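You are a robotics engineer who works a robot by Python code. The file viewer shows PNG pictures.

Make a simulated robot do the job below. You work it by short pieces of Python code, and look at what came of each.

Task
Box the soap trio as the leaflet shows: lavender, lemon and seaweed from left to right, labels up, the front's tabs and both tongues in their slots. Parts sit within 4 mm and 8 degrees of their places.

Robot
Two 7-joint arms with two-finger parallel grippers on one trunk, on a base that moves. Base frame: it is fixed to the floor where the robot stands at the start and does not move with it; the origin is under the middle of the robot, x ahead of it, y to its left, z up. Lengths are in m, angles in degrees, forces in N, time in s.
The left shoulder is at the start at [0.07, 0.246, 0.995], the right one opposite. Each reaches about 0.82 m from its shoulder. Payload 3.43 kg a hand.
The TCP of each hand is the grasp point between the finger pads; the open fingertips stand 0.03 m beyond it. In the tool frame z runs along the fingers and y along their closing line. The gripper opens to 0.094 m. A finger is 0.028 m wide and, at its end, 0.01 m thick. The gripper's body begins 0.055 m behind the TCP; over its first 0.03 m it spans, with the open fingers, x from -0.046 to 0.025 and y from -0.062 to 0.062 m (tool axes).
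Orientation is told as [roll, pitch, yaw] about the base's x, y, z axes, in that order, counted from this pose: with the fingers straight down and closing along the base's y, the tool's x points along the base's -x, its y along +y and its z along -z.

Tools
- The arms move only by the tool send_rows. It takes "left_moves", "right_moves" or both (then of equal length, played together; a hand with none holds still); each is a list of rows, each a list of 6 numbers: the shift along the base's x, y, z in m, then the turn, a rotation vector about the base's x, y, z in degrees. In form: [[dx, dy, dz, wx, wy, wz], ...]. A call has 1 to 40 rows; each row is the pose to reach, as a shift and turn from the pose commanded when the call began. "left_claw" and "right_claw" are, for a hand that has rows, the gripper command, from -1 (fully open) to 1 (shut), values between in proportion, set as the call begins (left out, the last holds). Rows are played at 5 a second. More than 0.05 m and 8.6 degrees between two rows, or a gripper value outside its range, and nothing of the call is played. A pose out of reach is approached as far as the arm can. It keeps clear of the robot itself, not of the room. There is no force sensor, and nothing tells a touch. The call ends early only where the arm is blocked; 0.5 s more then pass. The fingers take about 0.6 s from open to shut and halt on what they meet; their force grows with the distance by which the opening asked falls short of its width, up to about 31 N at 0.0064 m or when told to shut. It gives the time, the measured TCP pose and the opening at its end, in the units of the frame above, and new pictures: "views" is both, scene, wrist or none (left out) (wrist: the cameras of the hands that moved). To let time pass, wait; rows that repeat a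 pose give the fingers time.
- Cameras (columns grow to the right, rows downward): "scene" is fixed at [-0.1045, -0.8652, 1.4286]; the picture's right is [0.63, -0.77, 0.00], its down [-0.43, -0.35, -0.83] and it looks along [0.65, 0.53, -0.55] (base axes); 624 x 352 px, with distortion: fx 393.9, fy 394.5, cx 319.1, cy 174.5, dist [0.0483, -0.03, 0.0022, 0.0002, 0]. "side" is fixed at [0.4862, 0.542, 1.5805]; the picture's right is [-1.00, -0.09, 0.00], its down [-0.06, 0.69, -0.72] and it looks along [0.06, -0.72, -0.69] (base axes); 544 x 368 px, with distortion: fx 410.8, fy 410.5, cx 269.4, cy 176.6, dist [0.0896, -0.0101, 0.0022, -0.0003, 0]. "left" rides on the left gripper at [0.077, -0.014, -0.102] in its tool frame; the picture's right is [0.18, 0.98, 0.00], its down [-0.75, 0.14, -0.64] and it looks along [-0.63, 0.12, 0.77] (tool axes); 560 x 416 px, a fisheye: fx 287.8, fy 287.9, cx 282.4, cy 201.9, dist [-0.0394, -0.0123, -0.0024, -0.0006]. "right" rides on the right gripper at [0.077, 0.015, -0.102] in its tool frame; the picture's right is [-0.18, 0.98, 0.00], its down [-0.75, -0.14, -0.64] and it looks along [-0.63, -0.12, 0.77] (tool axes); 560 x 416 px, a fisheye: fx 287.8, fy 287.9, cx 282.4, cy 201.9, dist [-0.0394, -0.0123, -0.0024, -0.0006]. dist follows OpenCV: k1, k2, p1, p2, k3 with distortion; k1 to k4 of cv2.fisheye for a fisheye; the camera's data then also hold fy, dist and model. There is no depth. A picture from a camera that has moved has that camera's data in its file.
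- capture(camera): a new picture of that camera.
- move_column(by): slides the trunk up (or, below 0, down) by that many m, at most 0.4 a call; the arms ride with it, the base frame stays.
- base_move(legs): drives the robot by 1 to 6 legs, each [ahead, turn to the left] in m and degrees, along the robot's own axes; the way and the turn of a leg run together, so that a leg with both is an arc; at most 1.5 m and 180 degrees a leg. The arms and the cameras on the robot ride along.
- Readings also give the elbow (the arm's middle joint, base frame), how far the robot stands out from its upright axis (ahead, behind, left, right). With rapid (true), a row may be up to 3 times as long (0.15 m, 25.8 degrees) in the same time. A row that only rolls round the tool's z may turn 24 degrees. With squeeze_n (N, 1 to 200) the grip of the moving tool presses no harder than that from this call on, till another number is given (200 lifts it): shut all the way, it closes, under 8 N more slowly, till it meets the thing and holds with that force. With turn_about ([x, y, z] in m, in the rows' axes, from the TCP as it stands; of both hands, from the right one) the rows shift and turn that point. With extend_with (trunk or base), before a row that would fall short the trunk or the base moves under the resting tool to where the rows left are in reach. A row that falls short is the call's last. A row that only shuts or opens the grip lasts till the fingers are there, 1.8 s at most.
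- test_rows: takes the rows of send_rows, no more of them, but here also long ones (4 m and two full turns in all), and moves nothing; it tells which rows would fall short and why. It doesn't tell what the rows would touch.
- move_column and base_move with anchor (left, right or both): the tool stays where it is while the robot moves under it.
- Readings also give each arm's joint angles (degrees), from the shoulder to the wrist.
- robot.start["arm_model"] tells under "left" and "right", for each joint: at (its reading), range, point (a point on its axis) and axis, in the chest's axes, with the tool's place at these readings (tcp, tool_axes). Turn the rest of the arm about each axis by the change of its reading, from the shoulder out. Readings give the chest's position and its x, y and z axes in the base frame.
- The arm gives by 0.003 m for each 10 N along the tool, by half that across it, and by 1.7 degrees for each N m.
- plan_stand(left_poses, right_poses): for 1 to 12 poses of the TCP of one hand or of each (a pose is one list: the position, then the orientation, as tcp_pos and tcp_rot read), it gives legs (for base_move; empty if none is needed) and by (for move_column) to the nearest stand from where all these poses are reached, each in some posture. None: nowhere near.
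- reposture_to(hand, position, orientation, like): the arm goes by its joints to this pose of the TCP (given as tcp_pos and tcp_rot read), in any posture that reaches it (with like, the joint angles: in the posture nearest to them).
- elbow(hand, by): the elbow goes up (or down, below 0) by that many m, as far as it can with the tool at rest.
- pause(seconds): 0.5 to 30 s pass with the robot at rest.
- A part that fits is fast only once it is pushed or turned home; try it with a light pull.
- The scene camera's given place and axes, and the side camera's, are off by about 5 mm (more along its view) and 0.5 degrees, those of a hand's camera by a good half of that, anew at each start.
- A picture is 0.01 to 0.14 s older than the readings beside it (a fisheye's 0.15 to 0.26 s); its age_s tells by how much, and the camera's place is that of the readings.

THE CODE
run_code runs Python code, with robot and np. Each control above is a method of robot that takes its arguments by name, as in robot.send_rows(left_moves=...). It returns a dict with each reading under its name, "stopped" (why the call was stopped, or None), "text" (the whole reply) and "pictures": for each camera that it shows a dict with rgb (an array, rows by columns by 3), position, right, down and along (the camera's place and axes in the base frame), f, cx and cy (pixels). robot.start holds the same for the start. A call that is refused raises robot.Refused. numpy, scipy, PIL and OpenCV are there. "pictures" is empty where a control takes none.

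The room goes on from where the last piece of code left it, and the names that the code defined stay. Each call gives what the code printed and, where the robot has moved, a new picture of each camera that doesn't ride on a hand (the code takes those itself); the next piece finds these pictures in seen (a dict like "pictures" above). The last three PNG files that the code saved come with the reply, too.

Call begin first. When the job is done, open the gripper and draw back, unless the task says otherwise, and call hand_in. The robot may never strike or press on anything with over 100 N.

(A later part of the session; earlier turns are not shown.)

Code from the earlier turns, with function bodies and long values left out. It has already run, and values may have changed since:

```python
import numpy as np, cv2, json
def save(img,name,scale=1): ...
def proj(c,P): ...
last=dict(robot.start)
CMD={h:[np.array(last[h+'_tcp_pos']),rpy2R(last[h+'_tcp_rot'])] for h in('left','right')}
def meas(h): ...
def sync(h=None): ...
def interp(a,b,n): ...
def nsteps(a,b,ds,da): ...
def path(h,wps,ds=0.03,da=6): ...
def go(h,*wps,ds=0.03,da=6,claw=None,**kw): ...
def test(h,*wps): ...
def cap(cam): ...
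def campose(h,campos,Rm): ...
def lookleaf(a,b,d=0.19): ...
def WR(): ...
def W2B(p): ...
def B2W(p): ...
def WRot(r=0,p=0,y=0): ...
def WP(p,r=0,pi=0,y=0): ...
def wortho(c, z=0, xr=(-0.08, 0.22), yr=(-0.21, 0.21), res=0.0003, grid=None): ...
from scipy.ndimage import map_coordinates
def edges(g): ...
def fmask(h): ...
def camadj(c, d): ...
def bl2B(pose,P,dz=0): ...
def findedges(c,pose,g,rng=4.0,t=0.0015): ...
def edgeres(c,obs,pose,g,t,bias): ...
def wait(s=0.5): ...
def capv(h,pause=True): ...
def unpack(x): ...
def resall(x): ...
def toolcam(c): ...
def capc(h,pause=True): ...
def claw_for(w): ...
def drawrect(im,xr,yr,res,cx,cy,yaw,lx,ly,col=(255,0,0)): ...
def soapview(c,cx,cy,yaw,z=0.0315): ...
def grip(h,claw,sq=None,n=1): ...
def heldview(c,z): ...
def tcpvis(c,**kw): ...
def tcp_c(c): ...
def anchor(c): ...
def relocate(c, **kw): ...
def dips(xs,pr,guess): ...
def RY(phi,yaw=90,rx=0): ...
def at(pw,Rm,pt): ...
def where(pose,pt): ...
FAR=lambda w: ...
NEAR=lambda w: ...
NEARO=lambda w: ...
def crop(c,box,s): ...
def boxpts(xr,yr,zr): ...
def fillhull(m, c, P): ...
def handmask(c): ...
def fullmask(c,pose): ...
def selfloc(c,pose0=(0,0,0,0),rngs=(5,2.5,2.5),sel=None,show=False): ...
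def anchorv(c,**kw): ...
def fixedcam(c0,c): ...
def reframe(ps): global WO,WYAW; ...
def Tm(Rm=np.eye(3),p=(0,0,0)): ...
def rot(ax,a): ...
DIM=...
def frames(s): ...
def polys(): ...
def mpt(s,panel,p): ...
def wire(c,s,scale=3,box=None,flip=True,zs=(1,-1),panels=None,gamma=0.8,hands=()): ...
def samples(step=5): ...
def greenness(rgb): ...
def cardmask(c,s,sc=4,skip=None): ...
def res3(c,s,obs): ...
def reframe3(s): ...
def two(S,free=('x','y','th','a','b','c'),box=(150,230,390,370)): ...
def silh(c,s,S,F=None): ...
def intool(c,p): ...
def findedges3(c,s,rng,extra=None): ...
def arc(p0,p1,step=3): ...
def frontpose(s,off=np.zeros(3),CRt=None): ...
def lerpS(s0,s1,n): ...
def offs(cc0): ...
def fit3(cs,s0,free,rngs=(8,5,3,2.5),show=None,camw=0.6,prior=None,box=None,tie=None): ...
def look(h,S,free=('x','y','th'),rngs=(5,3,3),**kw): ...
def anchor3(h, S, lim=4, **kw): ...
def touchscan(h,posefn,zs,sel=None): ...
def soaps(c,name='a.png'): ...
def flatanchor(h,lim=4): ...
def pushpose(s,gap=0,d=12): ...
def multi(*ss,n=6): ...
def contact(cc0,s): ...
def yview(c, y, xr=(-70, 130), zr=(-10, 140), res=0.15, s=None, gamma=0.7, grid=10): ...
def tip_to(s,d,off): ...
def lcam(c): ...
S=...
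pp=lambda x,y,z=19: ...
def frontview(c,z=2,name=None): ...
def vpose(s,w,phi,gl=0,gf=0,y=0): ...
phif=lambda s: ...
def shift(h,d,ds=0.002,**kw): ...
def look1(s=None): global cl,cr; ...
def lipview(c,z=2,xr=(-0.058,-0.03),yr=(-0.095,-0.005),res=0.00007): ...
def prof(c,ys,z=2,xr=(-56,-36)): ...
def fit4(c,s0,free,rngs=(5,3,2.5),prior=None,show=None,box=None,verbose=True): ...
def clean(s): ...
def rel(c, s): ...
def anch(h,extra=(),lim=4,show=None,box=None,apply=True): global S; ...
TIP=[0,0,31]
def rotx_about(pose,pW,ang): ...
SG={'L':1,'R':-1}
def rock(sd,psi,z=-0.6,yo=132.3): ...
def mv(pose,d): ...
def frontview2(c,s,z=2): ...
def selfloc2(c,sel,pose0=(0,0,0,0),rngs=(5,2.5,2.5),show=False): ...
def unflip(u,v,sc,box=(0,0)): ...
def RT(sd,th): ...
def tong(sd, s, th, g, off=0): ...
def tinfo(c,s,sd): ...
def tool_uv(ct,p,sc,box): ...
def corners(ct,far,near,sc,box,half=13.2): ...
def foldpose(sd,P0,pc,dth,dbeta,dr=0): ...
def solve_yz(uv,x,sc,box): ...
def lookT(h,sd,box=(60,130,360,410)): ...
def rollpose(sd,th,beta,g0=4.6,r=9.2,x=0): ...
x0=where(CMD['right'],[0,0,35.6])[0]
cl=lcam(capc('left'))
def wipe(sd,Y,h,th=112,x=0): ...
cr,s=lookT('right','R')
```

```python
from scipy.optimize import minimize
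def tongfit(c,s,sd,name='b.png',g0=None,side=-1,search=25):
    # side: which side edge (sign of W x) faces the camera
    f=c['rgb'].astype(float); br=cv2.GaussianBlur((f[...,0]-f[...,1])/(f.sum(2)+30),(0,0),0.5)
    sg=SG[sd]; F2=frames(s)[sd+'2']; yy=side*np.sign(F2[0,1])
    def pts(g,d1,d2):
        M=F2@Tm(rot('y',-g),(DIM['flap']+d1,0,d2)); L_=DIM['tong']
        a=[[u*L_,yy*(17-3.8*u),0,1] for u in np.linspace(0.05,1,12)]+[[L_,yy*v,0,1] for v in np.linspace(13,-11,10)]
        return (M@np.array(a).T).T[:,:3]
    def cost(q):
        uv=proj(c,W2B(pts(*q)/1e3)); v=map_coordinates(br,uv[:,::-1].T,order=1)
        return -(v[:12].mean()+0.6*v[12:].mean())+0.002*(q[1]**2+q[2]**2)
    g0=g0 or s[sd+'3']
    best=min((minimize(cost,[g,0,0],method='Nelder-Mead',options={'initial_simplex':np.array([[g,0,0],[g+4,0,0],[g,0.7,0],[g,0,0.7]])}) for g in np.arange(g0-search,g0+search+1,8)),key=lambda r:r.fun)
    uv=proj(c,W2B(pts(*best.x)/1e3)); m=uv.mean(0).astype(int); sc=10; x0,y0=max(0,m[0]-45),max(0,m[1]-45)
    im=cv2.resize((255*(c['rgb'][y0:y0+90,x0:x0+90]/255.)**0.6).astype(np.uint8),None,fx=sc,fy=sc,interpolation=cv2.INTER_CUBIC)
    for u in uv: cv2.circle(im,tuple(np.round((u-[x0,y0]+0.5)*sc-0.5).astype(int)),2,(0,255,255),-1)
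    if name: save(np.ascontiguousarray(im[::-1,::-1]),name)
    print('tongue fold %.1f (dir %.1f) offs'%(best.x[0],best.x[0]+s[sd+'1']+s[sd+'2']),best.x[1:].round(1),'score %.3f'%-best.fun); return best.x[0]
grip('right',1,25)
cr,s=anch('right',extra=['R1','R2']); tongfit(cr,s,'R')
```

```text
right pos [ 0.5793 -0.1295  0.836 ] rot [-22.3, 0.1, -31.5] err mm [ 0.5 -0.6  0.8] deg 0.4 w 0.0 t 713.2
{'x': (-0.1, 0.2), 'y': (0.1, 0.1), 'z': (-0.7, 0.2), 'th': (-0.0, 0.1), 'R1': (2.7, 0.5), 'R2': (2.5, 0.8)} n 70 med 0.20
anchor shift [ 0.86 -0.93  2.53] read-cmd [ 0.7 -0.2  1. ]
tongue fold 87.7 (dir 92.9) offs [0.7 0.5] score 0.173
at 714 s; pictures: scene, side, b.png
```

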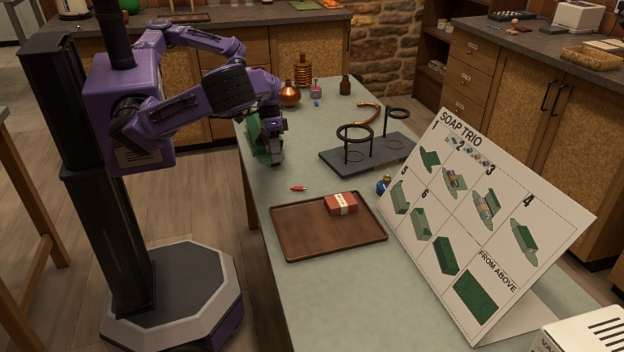

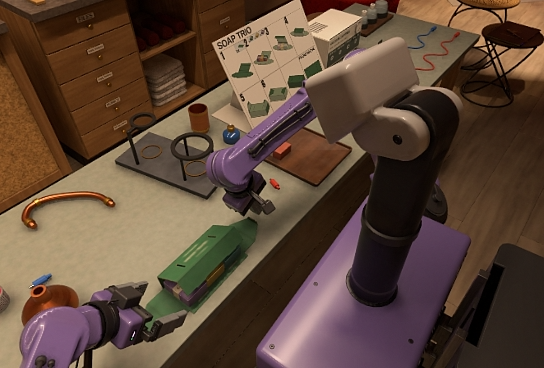

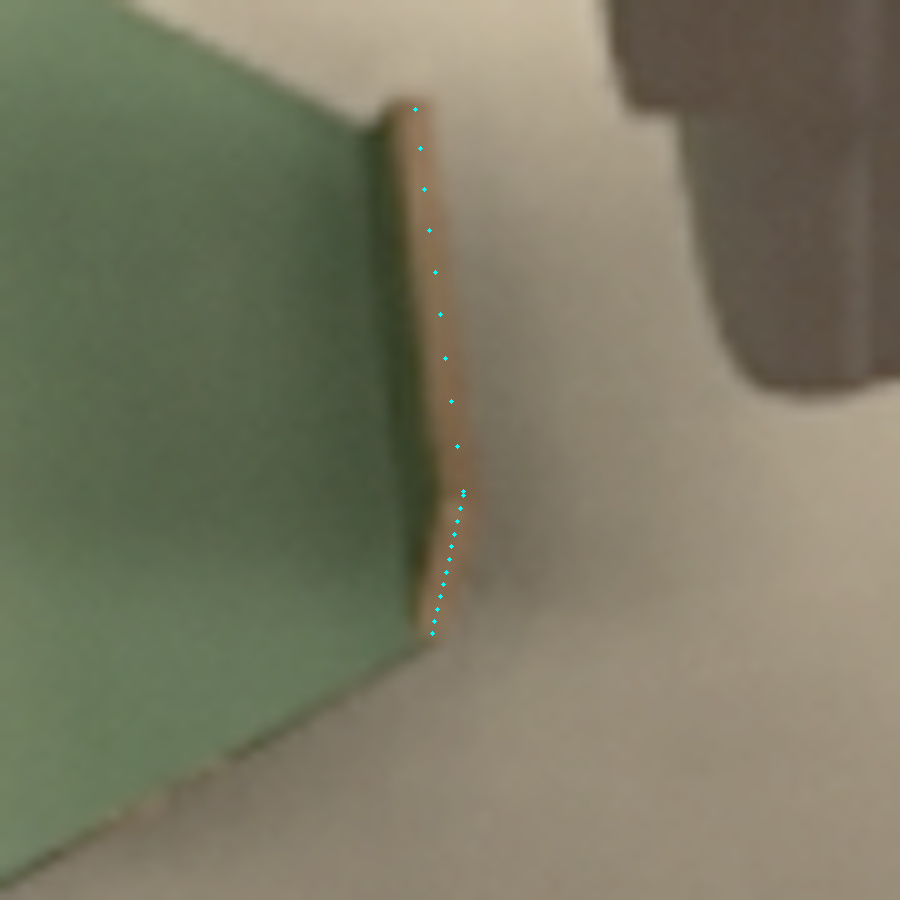

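```python
for i,(Y,h,th) in enumerate([(205,25,100),(195,30,75),(150,40,90)]):
    go('right',wipe('R',Y,h+ (0 if i else 0),th,x=5),ds=0.015,da=5,verbose=False)
    cr,s=anch('right',extra=['R1','R2']); tongfit(cr,s,'R',name='abc'[i]+'.png',g0=85,search=8); print(B2W(cr['position']).round(3))
```

```text
{'x': (-0.0, 0.2), 'y': (0.9, 0.1), 'z': (0.4, 0.2), 'th': (0.1, 0.1), 'R1': (2.7, 0.5), 'R2': (3.5, 1.0)} n 80 med 0.28
anchor shift [-0.02 -2.07 -0.88] read-cmd [-0.5 -0.8 -1.3]
tongue fold 80.2 (dir 86.5) offs [1.1 0.6] score 0.166
[-0.074 -0.176  0.153]
{'x': (0.4, 0.1), 'y': (1.2, 0.1), 'z': (-0.1, 0.1), 'th': (0.1, 0.1), 'R1': (2.4, 0.5), 'R2': (2.0, 1.0)} n 163 med 0.21
anchor shift [ 0.31  1.12 -0.16] read-cmd [0.3 1.6 0.8]
tongue fold 84.9 (dir 89.3) offs [0.9 0.7] score 0.149
[-0.074 -0.22   0.159]
{'x': (-0.7, 0.1), 'y': (0.7, 0.1), 'z': (0.6, 0.1), 'th': (-0.1, 0.1), 'R1': (0.1, 0.5), 'R2': (6.7, 1.2)} n 143 med 0.20
anchor shift [-1.39 -0.05 -1.94] read-cmd [-2.7  1.  -0.2]
tongue fold 85.6 (dir 92.4) offs [0.8 0.4] score 0.161
[-0.077 -0.142  0.17 ]
at 719 s; pictures: scene, side, a.png, b.png, c.png
```

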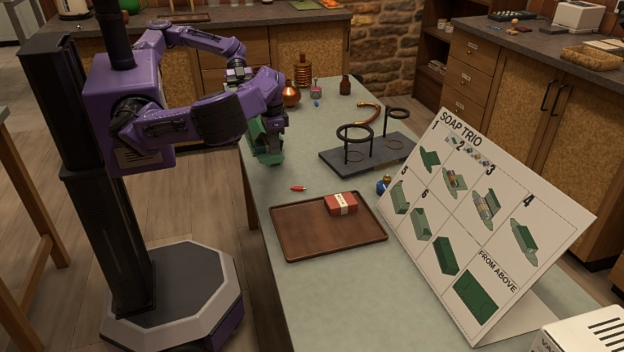

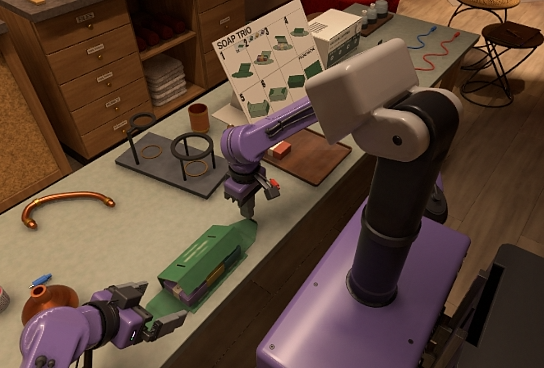

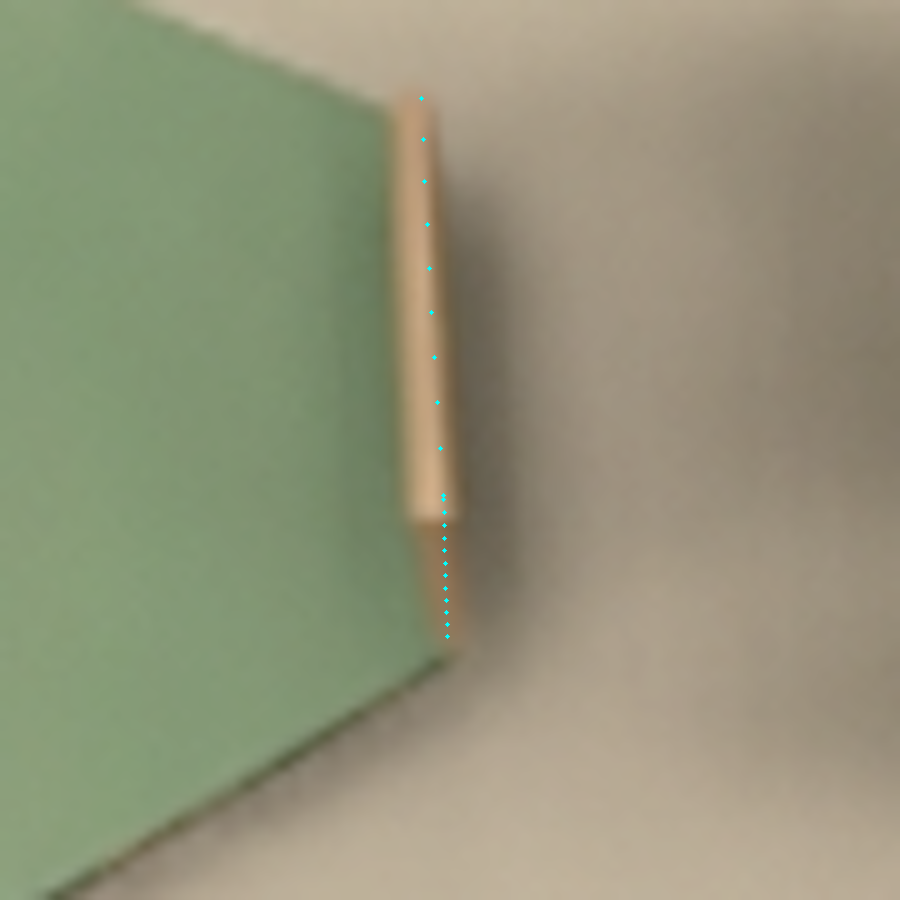

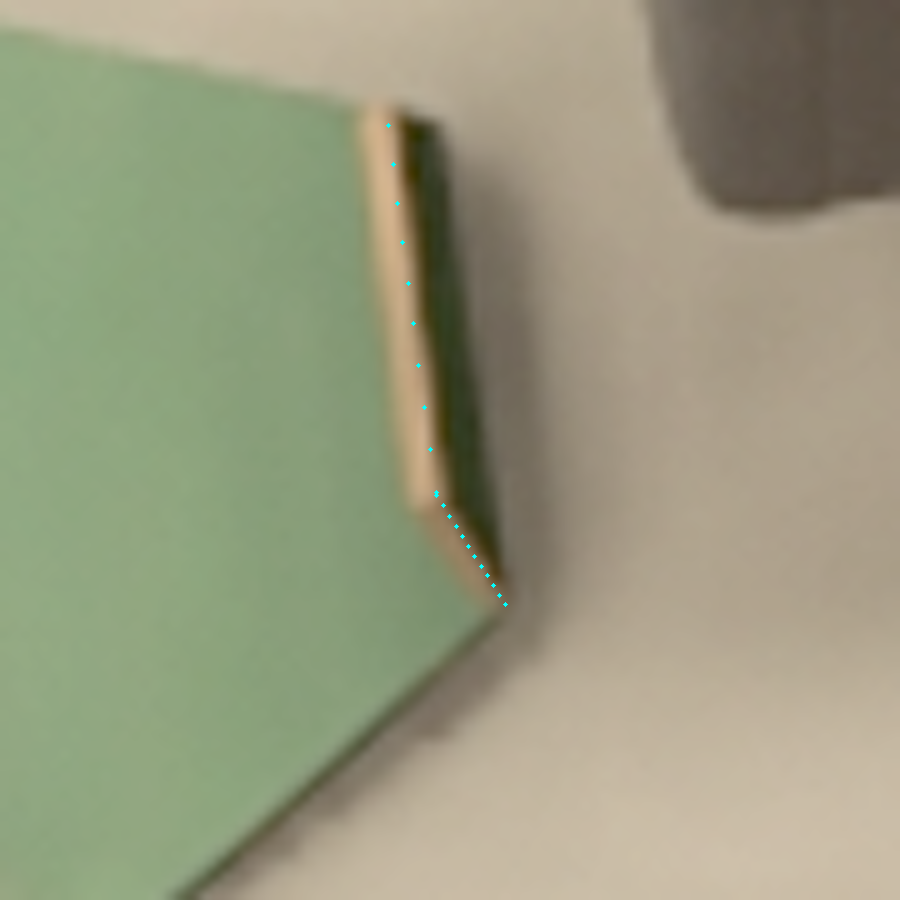

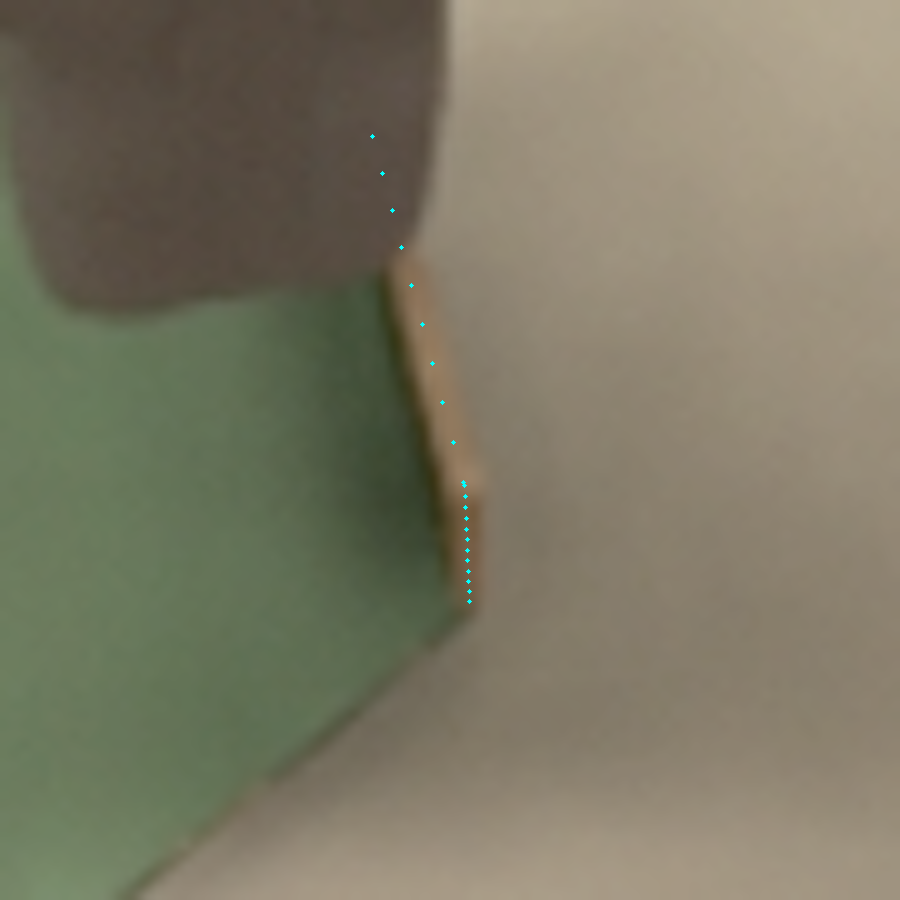

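```python
S.update(R1=2.6,R2=3,R3=84.5)
go('right',wipe('R',165,40,100),wipe('R',184,30),ds=0.012,da=5,verbose=False)
cr,s=anch('right')
go('right',wipe('R',177,21),wipe('R',174.5,8.5),ds=0.003)
go('right',wipe('R',171,8.5),ds=0.001)
S.update(R1=1,R2=-1,R3=108)
cr,s=anch('right',extra=['R1','R2'],apply=False,show='a.png',box=(60,130,360,410)); tongfit(cr,s,'R',search=16)
```

```text
{'x': (0.3, 0.1), 'y': (-0.4, 0.1), 'z': (-0.2, 0.1), 'th': (-0.0, 0.1)} n 73 med 0.18
anchor shift [0.4  0.24 1.77] read-cmd [0.2 0.8 1.3]
right pos [ 0.5829 -0.1204  0.8188] rot [-22.1, -0.1, -31.6] err mm [-0.9  0.4 -0.9] deg 0.2 w 0.0 t 723.5
right pos [ 0.5861 -0.1176  0.8201] rot [-22.1, -0.1, -31.6] err mm [0.5 0.3 0.4] deg 0.2 w 0.0 t 725.2
{'x': (-1.2, 0.2), 'y': (0.3, 0.1), 'z': (0.5, 0.2), 'th': (0.3, 0.1), 'R1': (-1.5, 0.5), 'R2': (4.6, 0.9)} n 59 med 0.23
anchor shift [ 1.1   0.55 -0.91] read-cmd [0.3 0.6 0.5]
tongue fold 119.6 (dir 122.6) offs [0.2 0.9] score 0.139
at 726 s; pictures: scene, side, a.png, b.png
```

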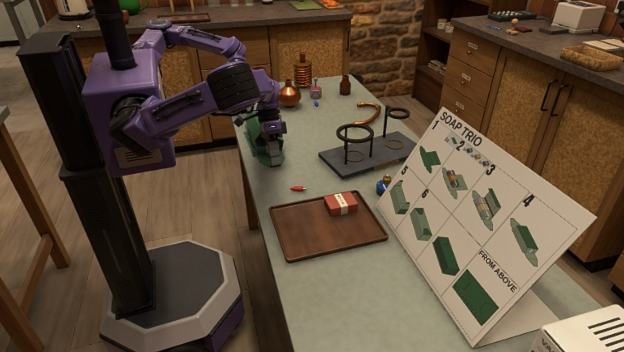

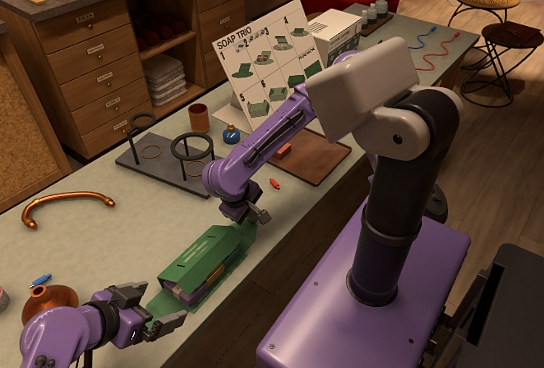

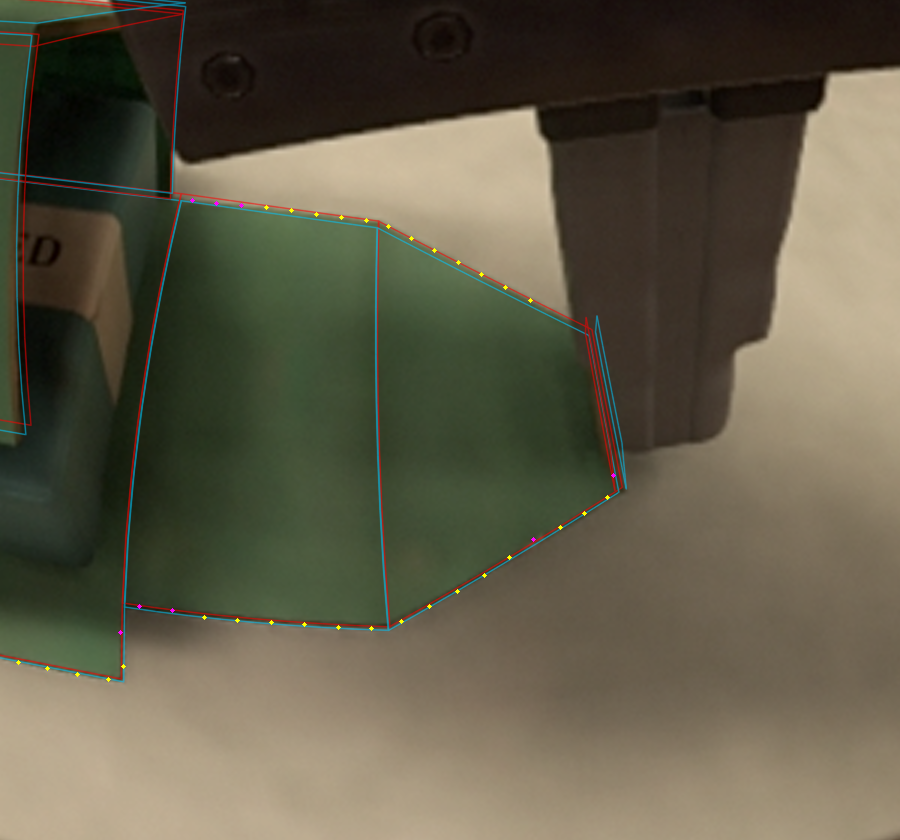

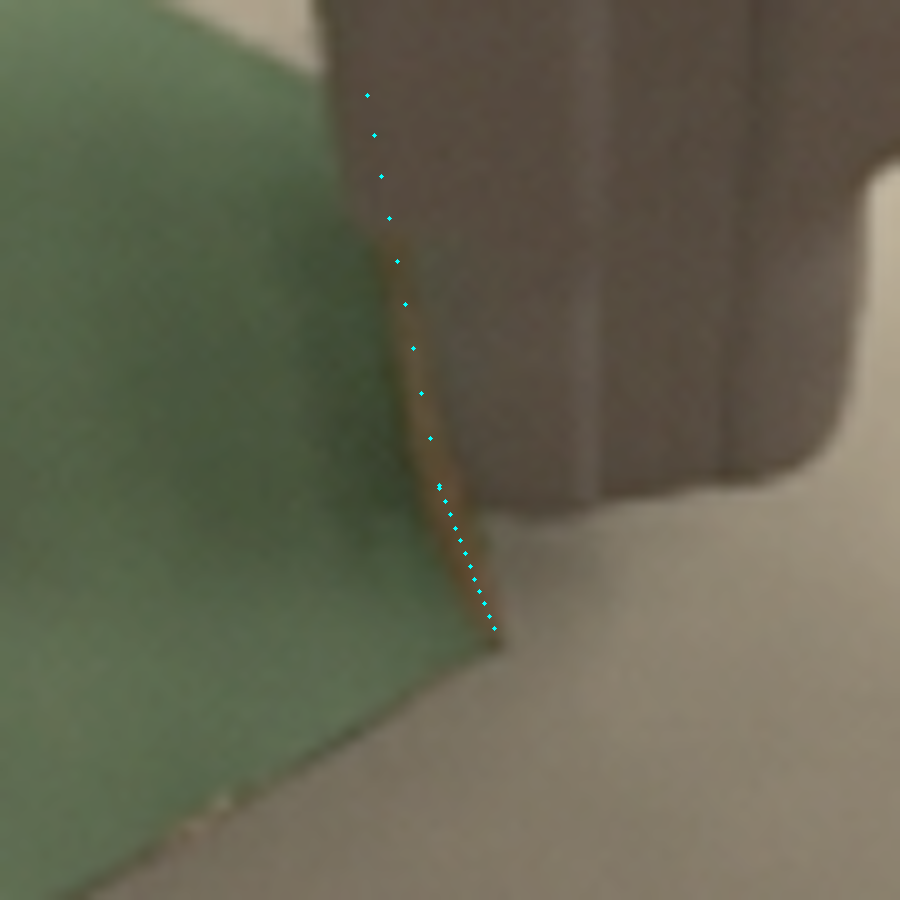

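```python
go('right',wipe('R',169.6,8.5),ds=0.0007)
S.update(R1=0,R2=2,R3=128)
cr,s=anch('right',extra=['R1','R2'],apply=False); tongfit(cr,s,'R',name='a.png',search=8)
go('right',wipe('R',176,10),wipe('R',186,24),ds=0.003,verbose=False)
go('right',wipe('R',205,25,100,x=5),ds=0.012,verbose=False)
S.update(R1=2.6,R2=3,R3=92)
cr,s=anch('right',extra=['R1','R2']); tongfit(cr,s,'R',name='b.png',search=8); print(B2W(cr['position']).round(3))
go('right',wipe('R',184,26,112),ds=0.012,verbose=False)
cr,s=anch('right',extra=['R1','R2']); tongfit(cr,s,'R',name='c.png',search=8); print(B2W(cr['position']).round(3))
```

```text
right pos [ 0.5876 -0.1145  0.8208] rot [-22.1, -0.1, -31.6] err mm [1.2 2.2 1.1] deg 0.2 w 0.0 t 726.3
{'x': (0.4, 0.2), 'y': (1.2, 0.1), 'z': (-0.0, 0.2), 'th': (0.2, 0.1), 'R1': (-0.9, 0.5), 'R2': (4.3, 0.9)} n 60 med 0.25
anchor shift [ 0.7  -0.63 -0.53] read-cmd [-0.1  2.6  1.2]
tongue fold 119.9 (dir 123.2) offs [0.1 0.6] score 0.137
{'x': (1.6, 0.3), 'y': (2.8, 0.1), 'z': (0.1, 0.2), 'th': (-0.1, 0.2), 'R1': (1.0, 0.5), 'R2': (0.1, 1.0)} n 78 med 0.29
anchor shift [-0.31 -1.2  -0.31] read-cmd [ 0.2  0.3 -0.6]
tongue fold 90.1 (dir 91.2) offs [0.5 0. ] score 0.167
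[-0.073 -0.173  0.153]
{'x': (0.7, 0.2), 'y': (1.6, 0.1), 'z': (-0.8, 0.2), 'th': (0.0, 0.1), 'R1': (0.5, 0.5), 'R2': (1.3, 0.8)} n 71 med 0.17
anchor shift [0.3  0.85 0.01] read-cmd [-0.3  2.8  0.4]
tongue fold 99.2 (dir 101.1) offs [0.8 0.7] score 0.164
[-0.078 -0.125  0.145]
at 732 s; pictures: scene, side, a.png, b.png, c.png
```

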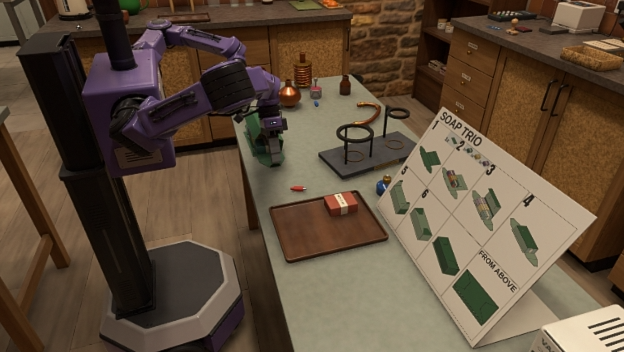

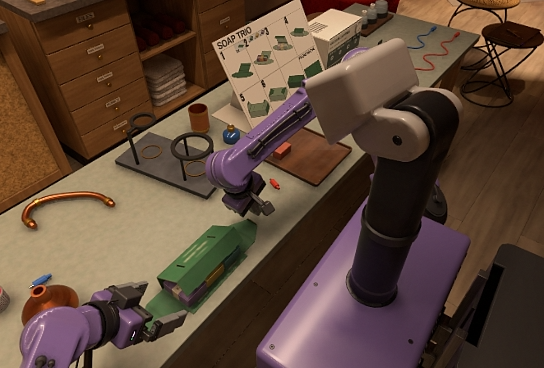

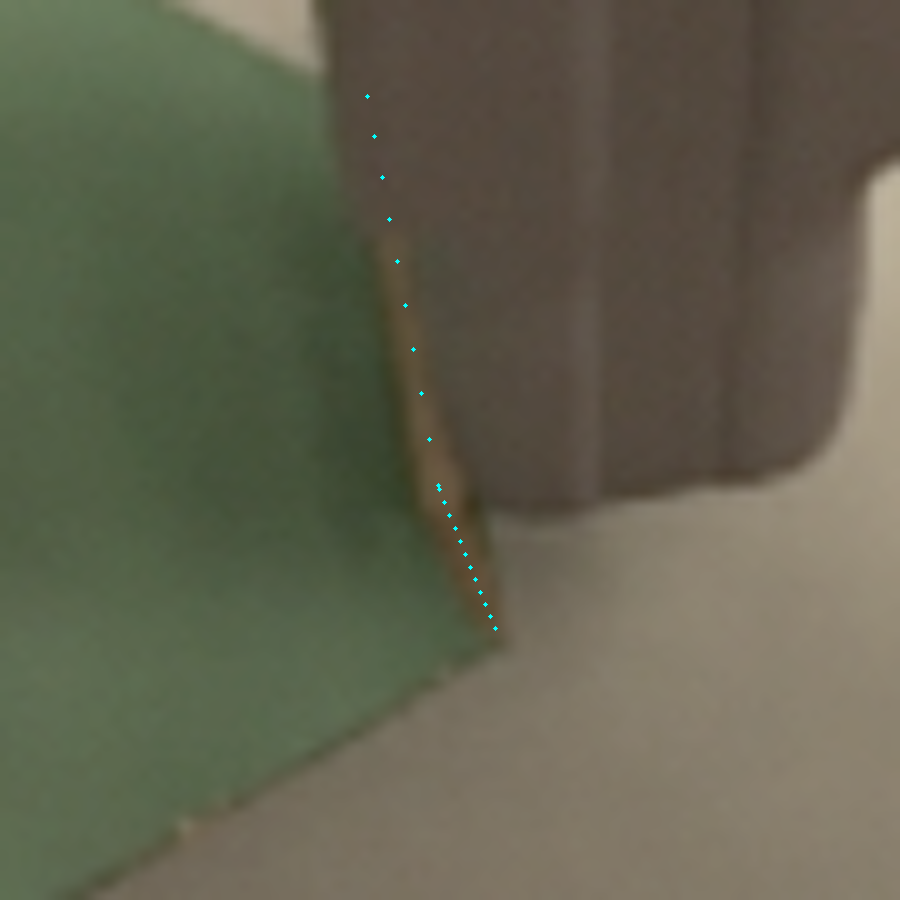

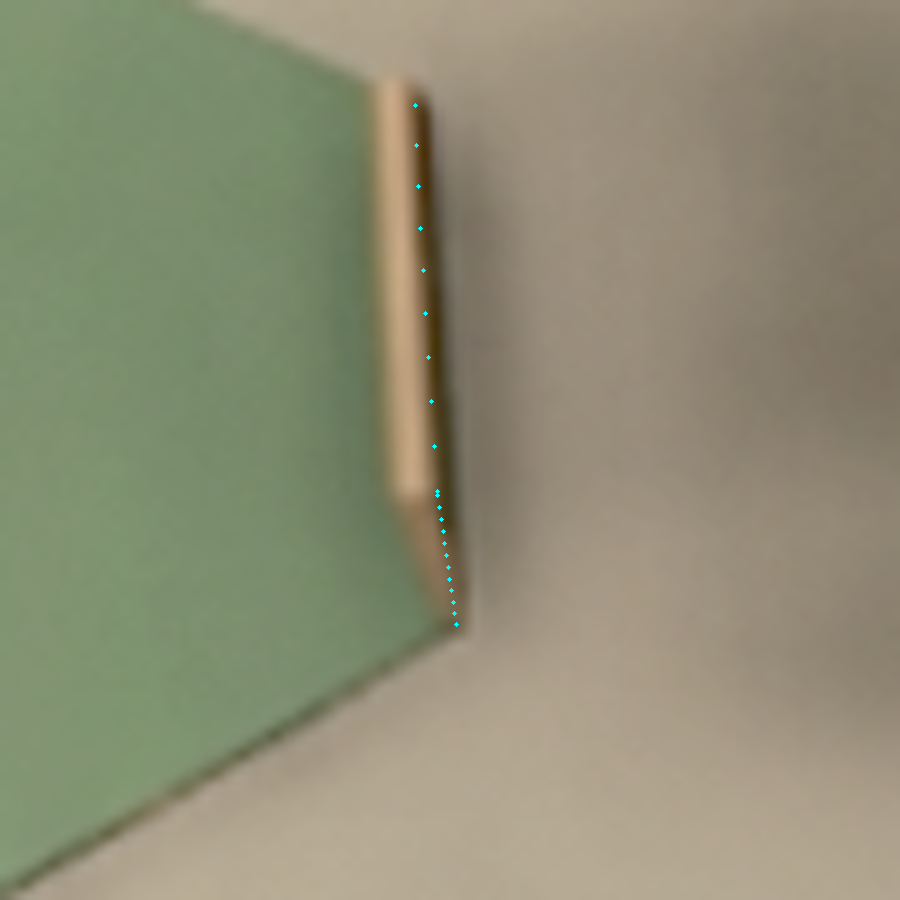

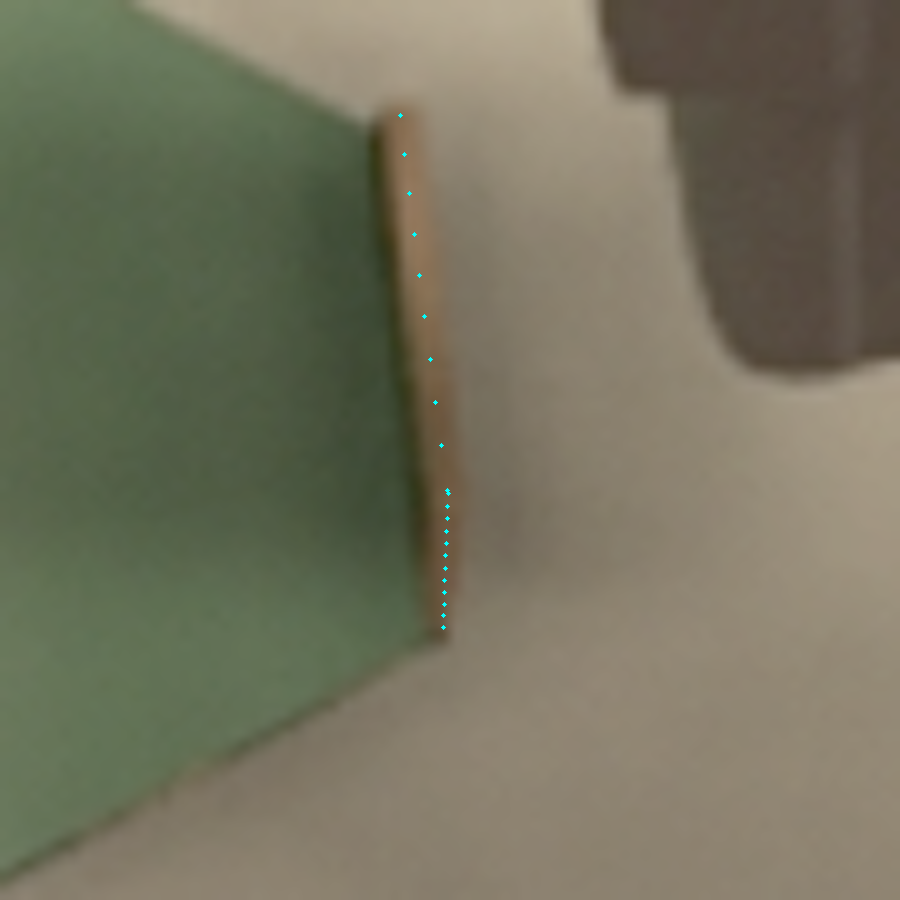

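```python
old=B2W(CMD['right'][0]).copy(); reframe([0.9,2.0,0.0]); CMD['right'][0]=W2B(old)
S.update(x=0,y=0,z=0,th=0,a=77,b=71,c=89,R1=1,R2=1,R3=96)
go('right',wipe('R',175,130,95),claw=claw_for(0.030))
P0=vpose(S,30,phif(S),5,5)
go('right',at([-15,-70,150],RY(0,yaw=45),TIP),mv(P0,[0,0,50])); go('right',P0,ds=0.015)
cl=lcam(capc('left')); save(wire(cl,S,3,box=(140,120,360,380)),'a.png')
ss=[S,dict(S,a=87,b=79),dict(S,a=88.5,b=88)]
go('right',*[vpose(s,30,phif(s)) for s in [S]+multi(*ss,n=6)],ds=0.005,da=3)
look1()
```

```text
frame [0.6754 0.0261 0.7791] -31.65020161627357
right pos [ 0.5771 -0.129   0.9422] rot [-5.0, -0.2, -31.2] err mm [-3.2 -0.8  1.4] deg 0.5 w 0.0298 t 733.7
right pos [0.6581 0.0368 0.9377] rot [-4.6, -0.2, 58.6] err mm [-1.5  0.9  0.5] deg 0.4 w 0.0298 t 737.5
right pos [0.6575 0.037  0.886 ] rot [-4.6, -0.2, 58.6] err mm [-2.1  1.1 -1.2] deg 0.4 w 0.0298 t 738.9
right pos [0.6449 0.0443 0.8505] rot [-15.0, -0.1, 58.6] err mm [-0.8 -0.2  0.7] deg 0.3 w 0.0298 t 742.6
at 744 s; pictures: scene, side, a.png, b.png, c.png
```

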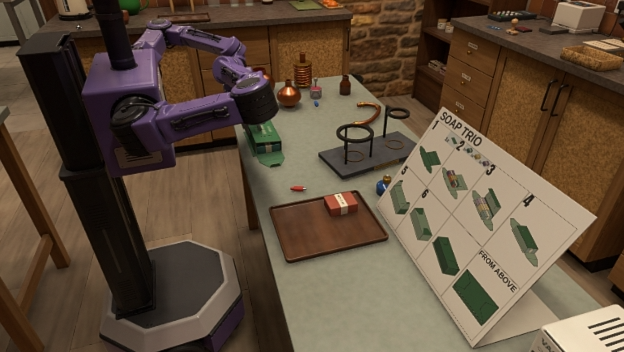

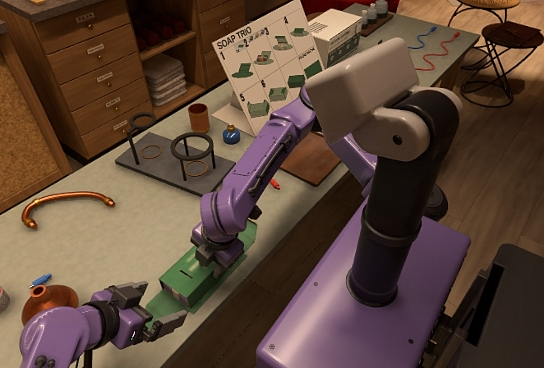

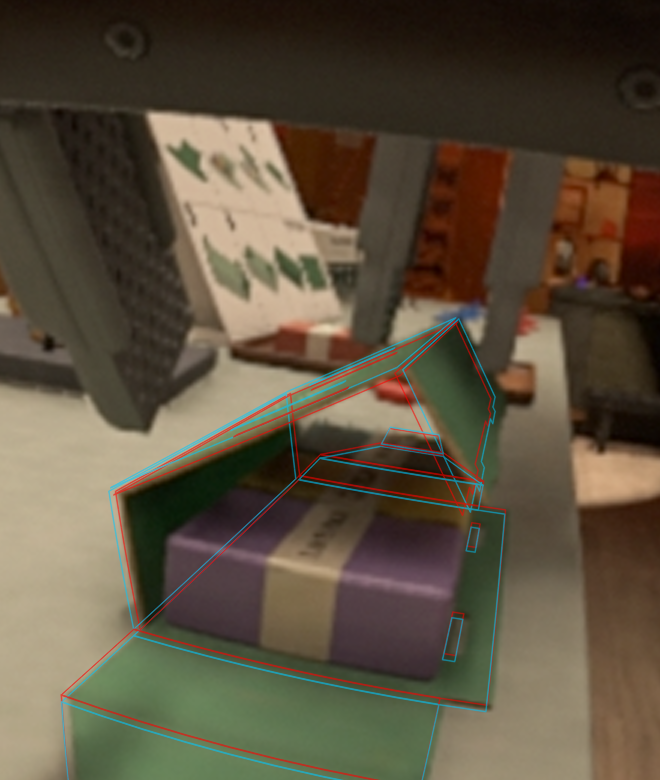

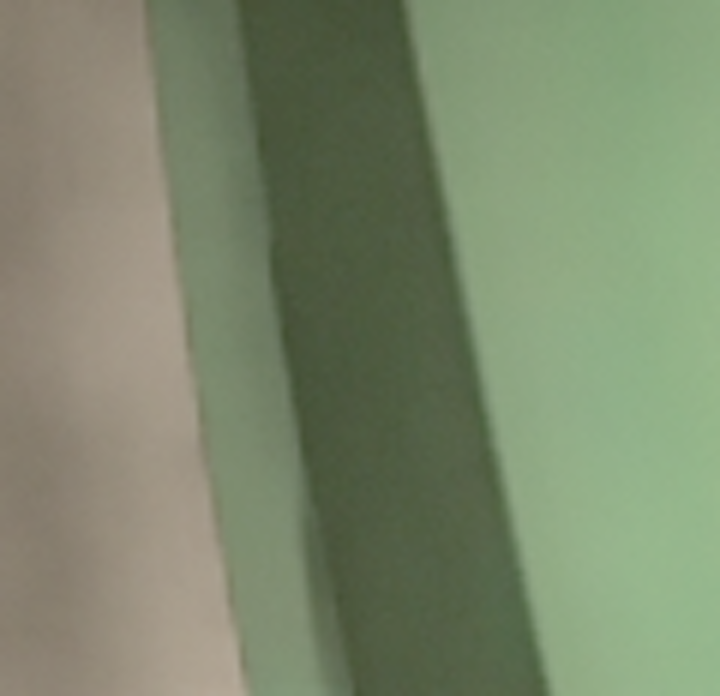

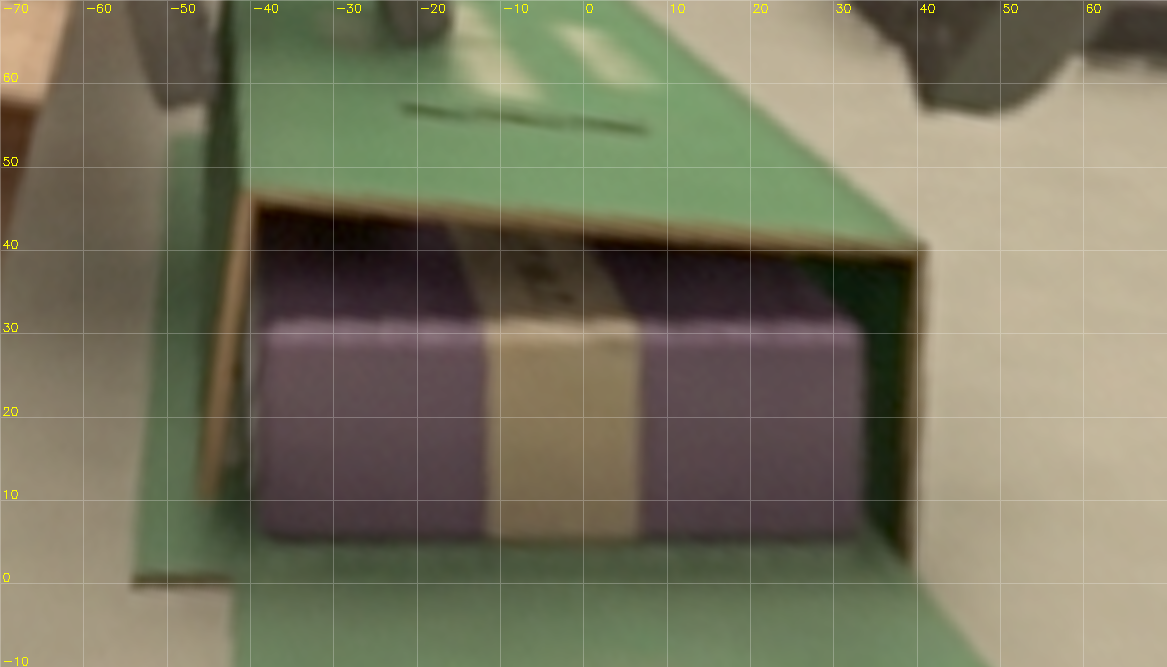

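```python
shift('right',[0.8,0,-2.3],ds=0.001); look1(); save(lipview(cr),'a.png')
```

```text
right pos [0.6454 0.045  0.8494] rot [-15.0, -0.1, 58.6] err mm [-1.   0.9  1.9] deg 0.3 w 0.0298 t 744.6
at 746 s; pictures: scene, side, b.png, c.png, a.png
```

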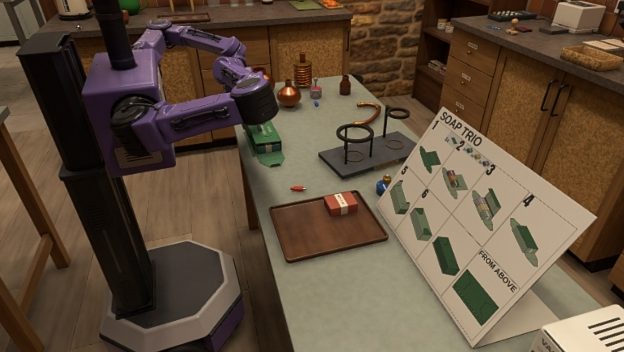

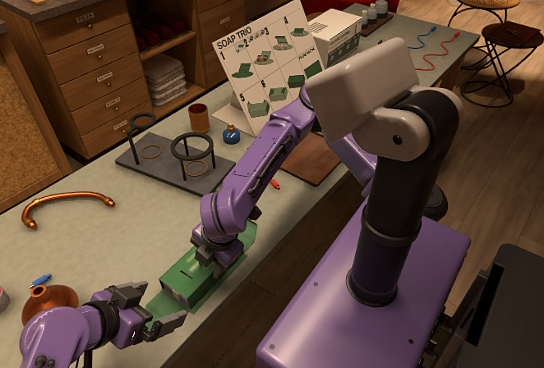

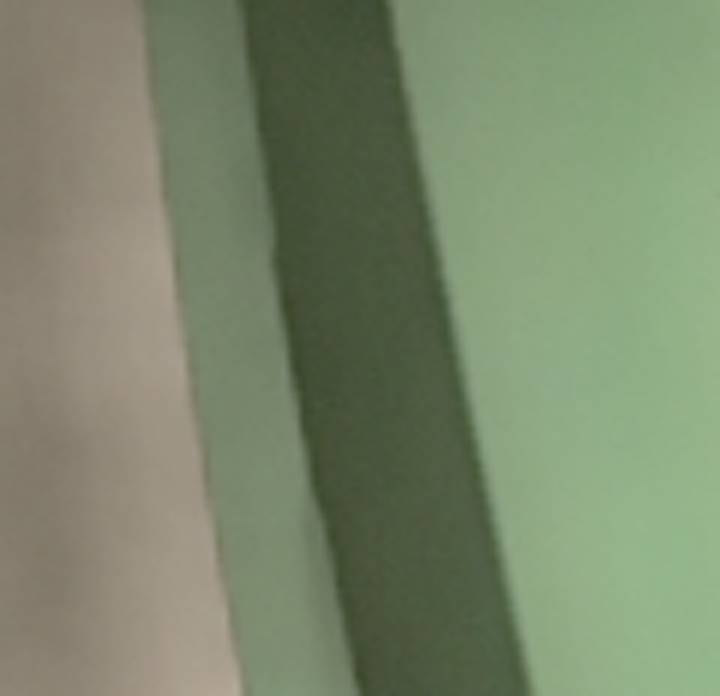

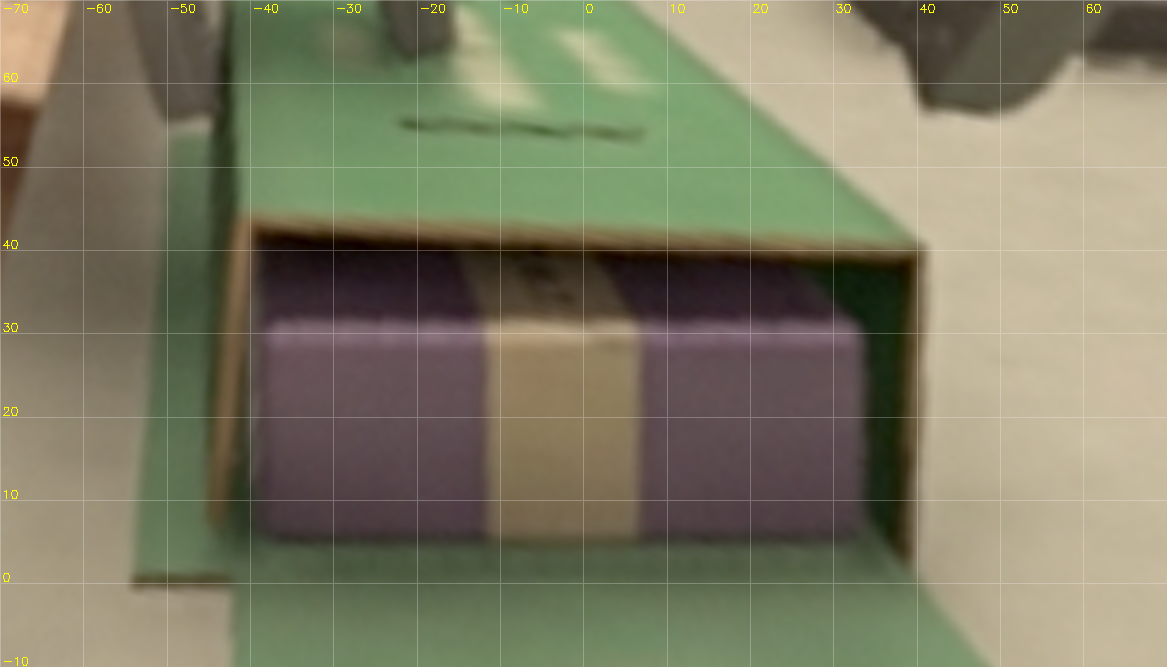

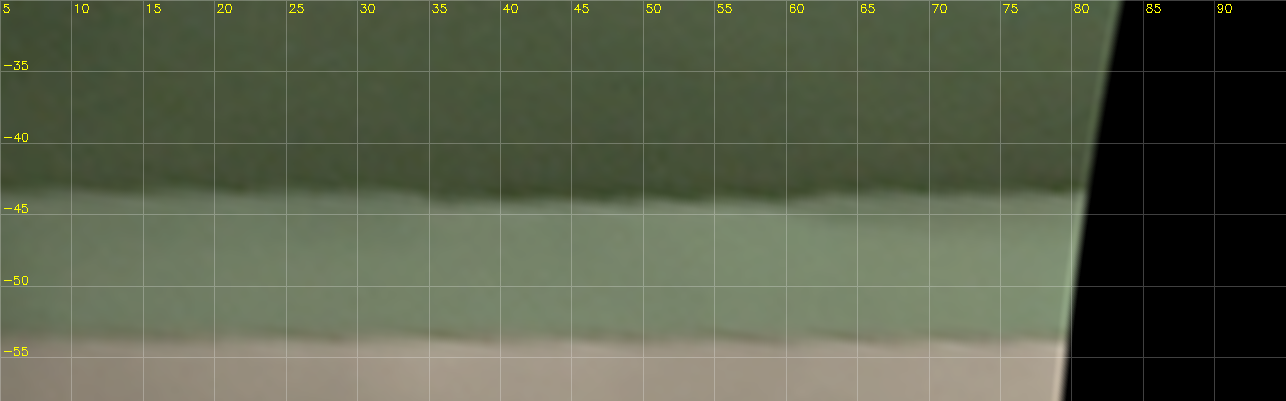

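```python
shift('right',[0.8,0,-0.5],ds=0.0005); look1(); l1=lipview(cr)
shift('right',[0.1,0,-1.5],ds=0.0007); look1(); save(np.vstack([l1,lipview(cr)]),'a.png')
```

```text
right pos [0.6461 0.044  0.8477] rot [-15.0, -0.1, 58.6] err mm [-1.   0.3  0.7] deg 0.3 w 0.0298 t 746.3
right pos [0.6455 0.0443 0.8469] rot [-15.0, -0.1, 58.6] err mm [-1.6  0.7  1.4] deg 0.3 w 0.0298 t 747.9
at 749 s; pictures: scene, side, b.png, c.png, a.png
```

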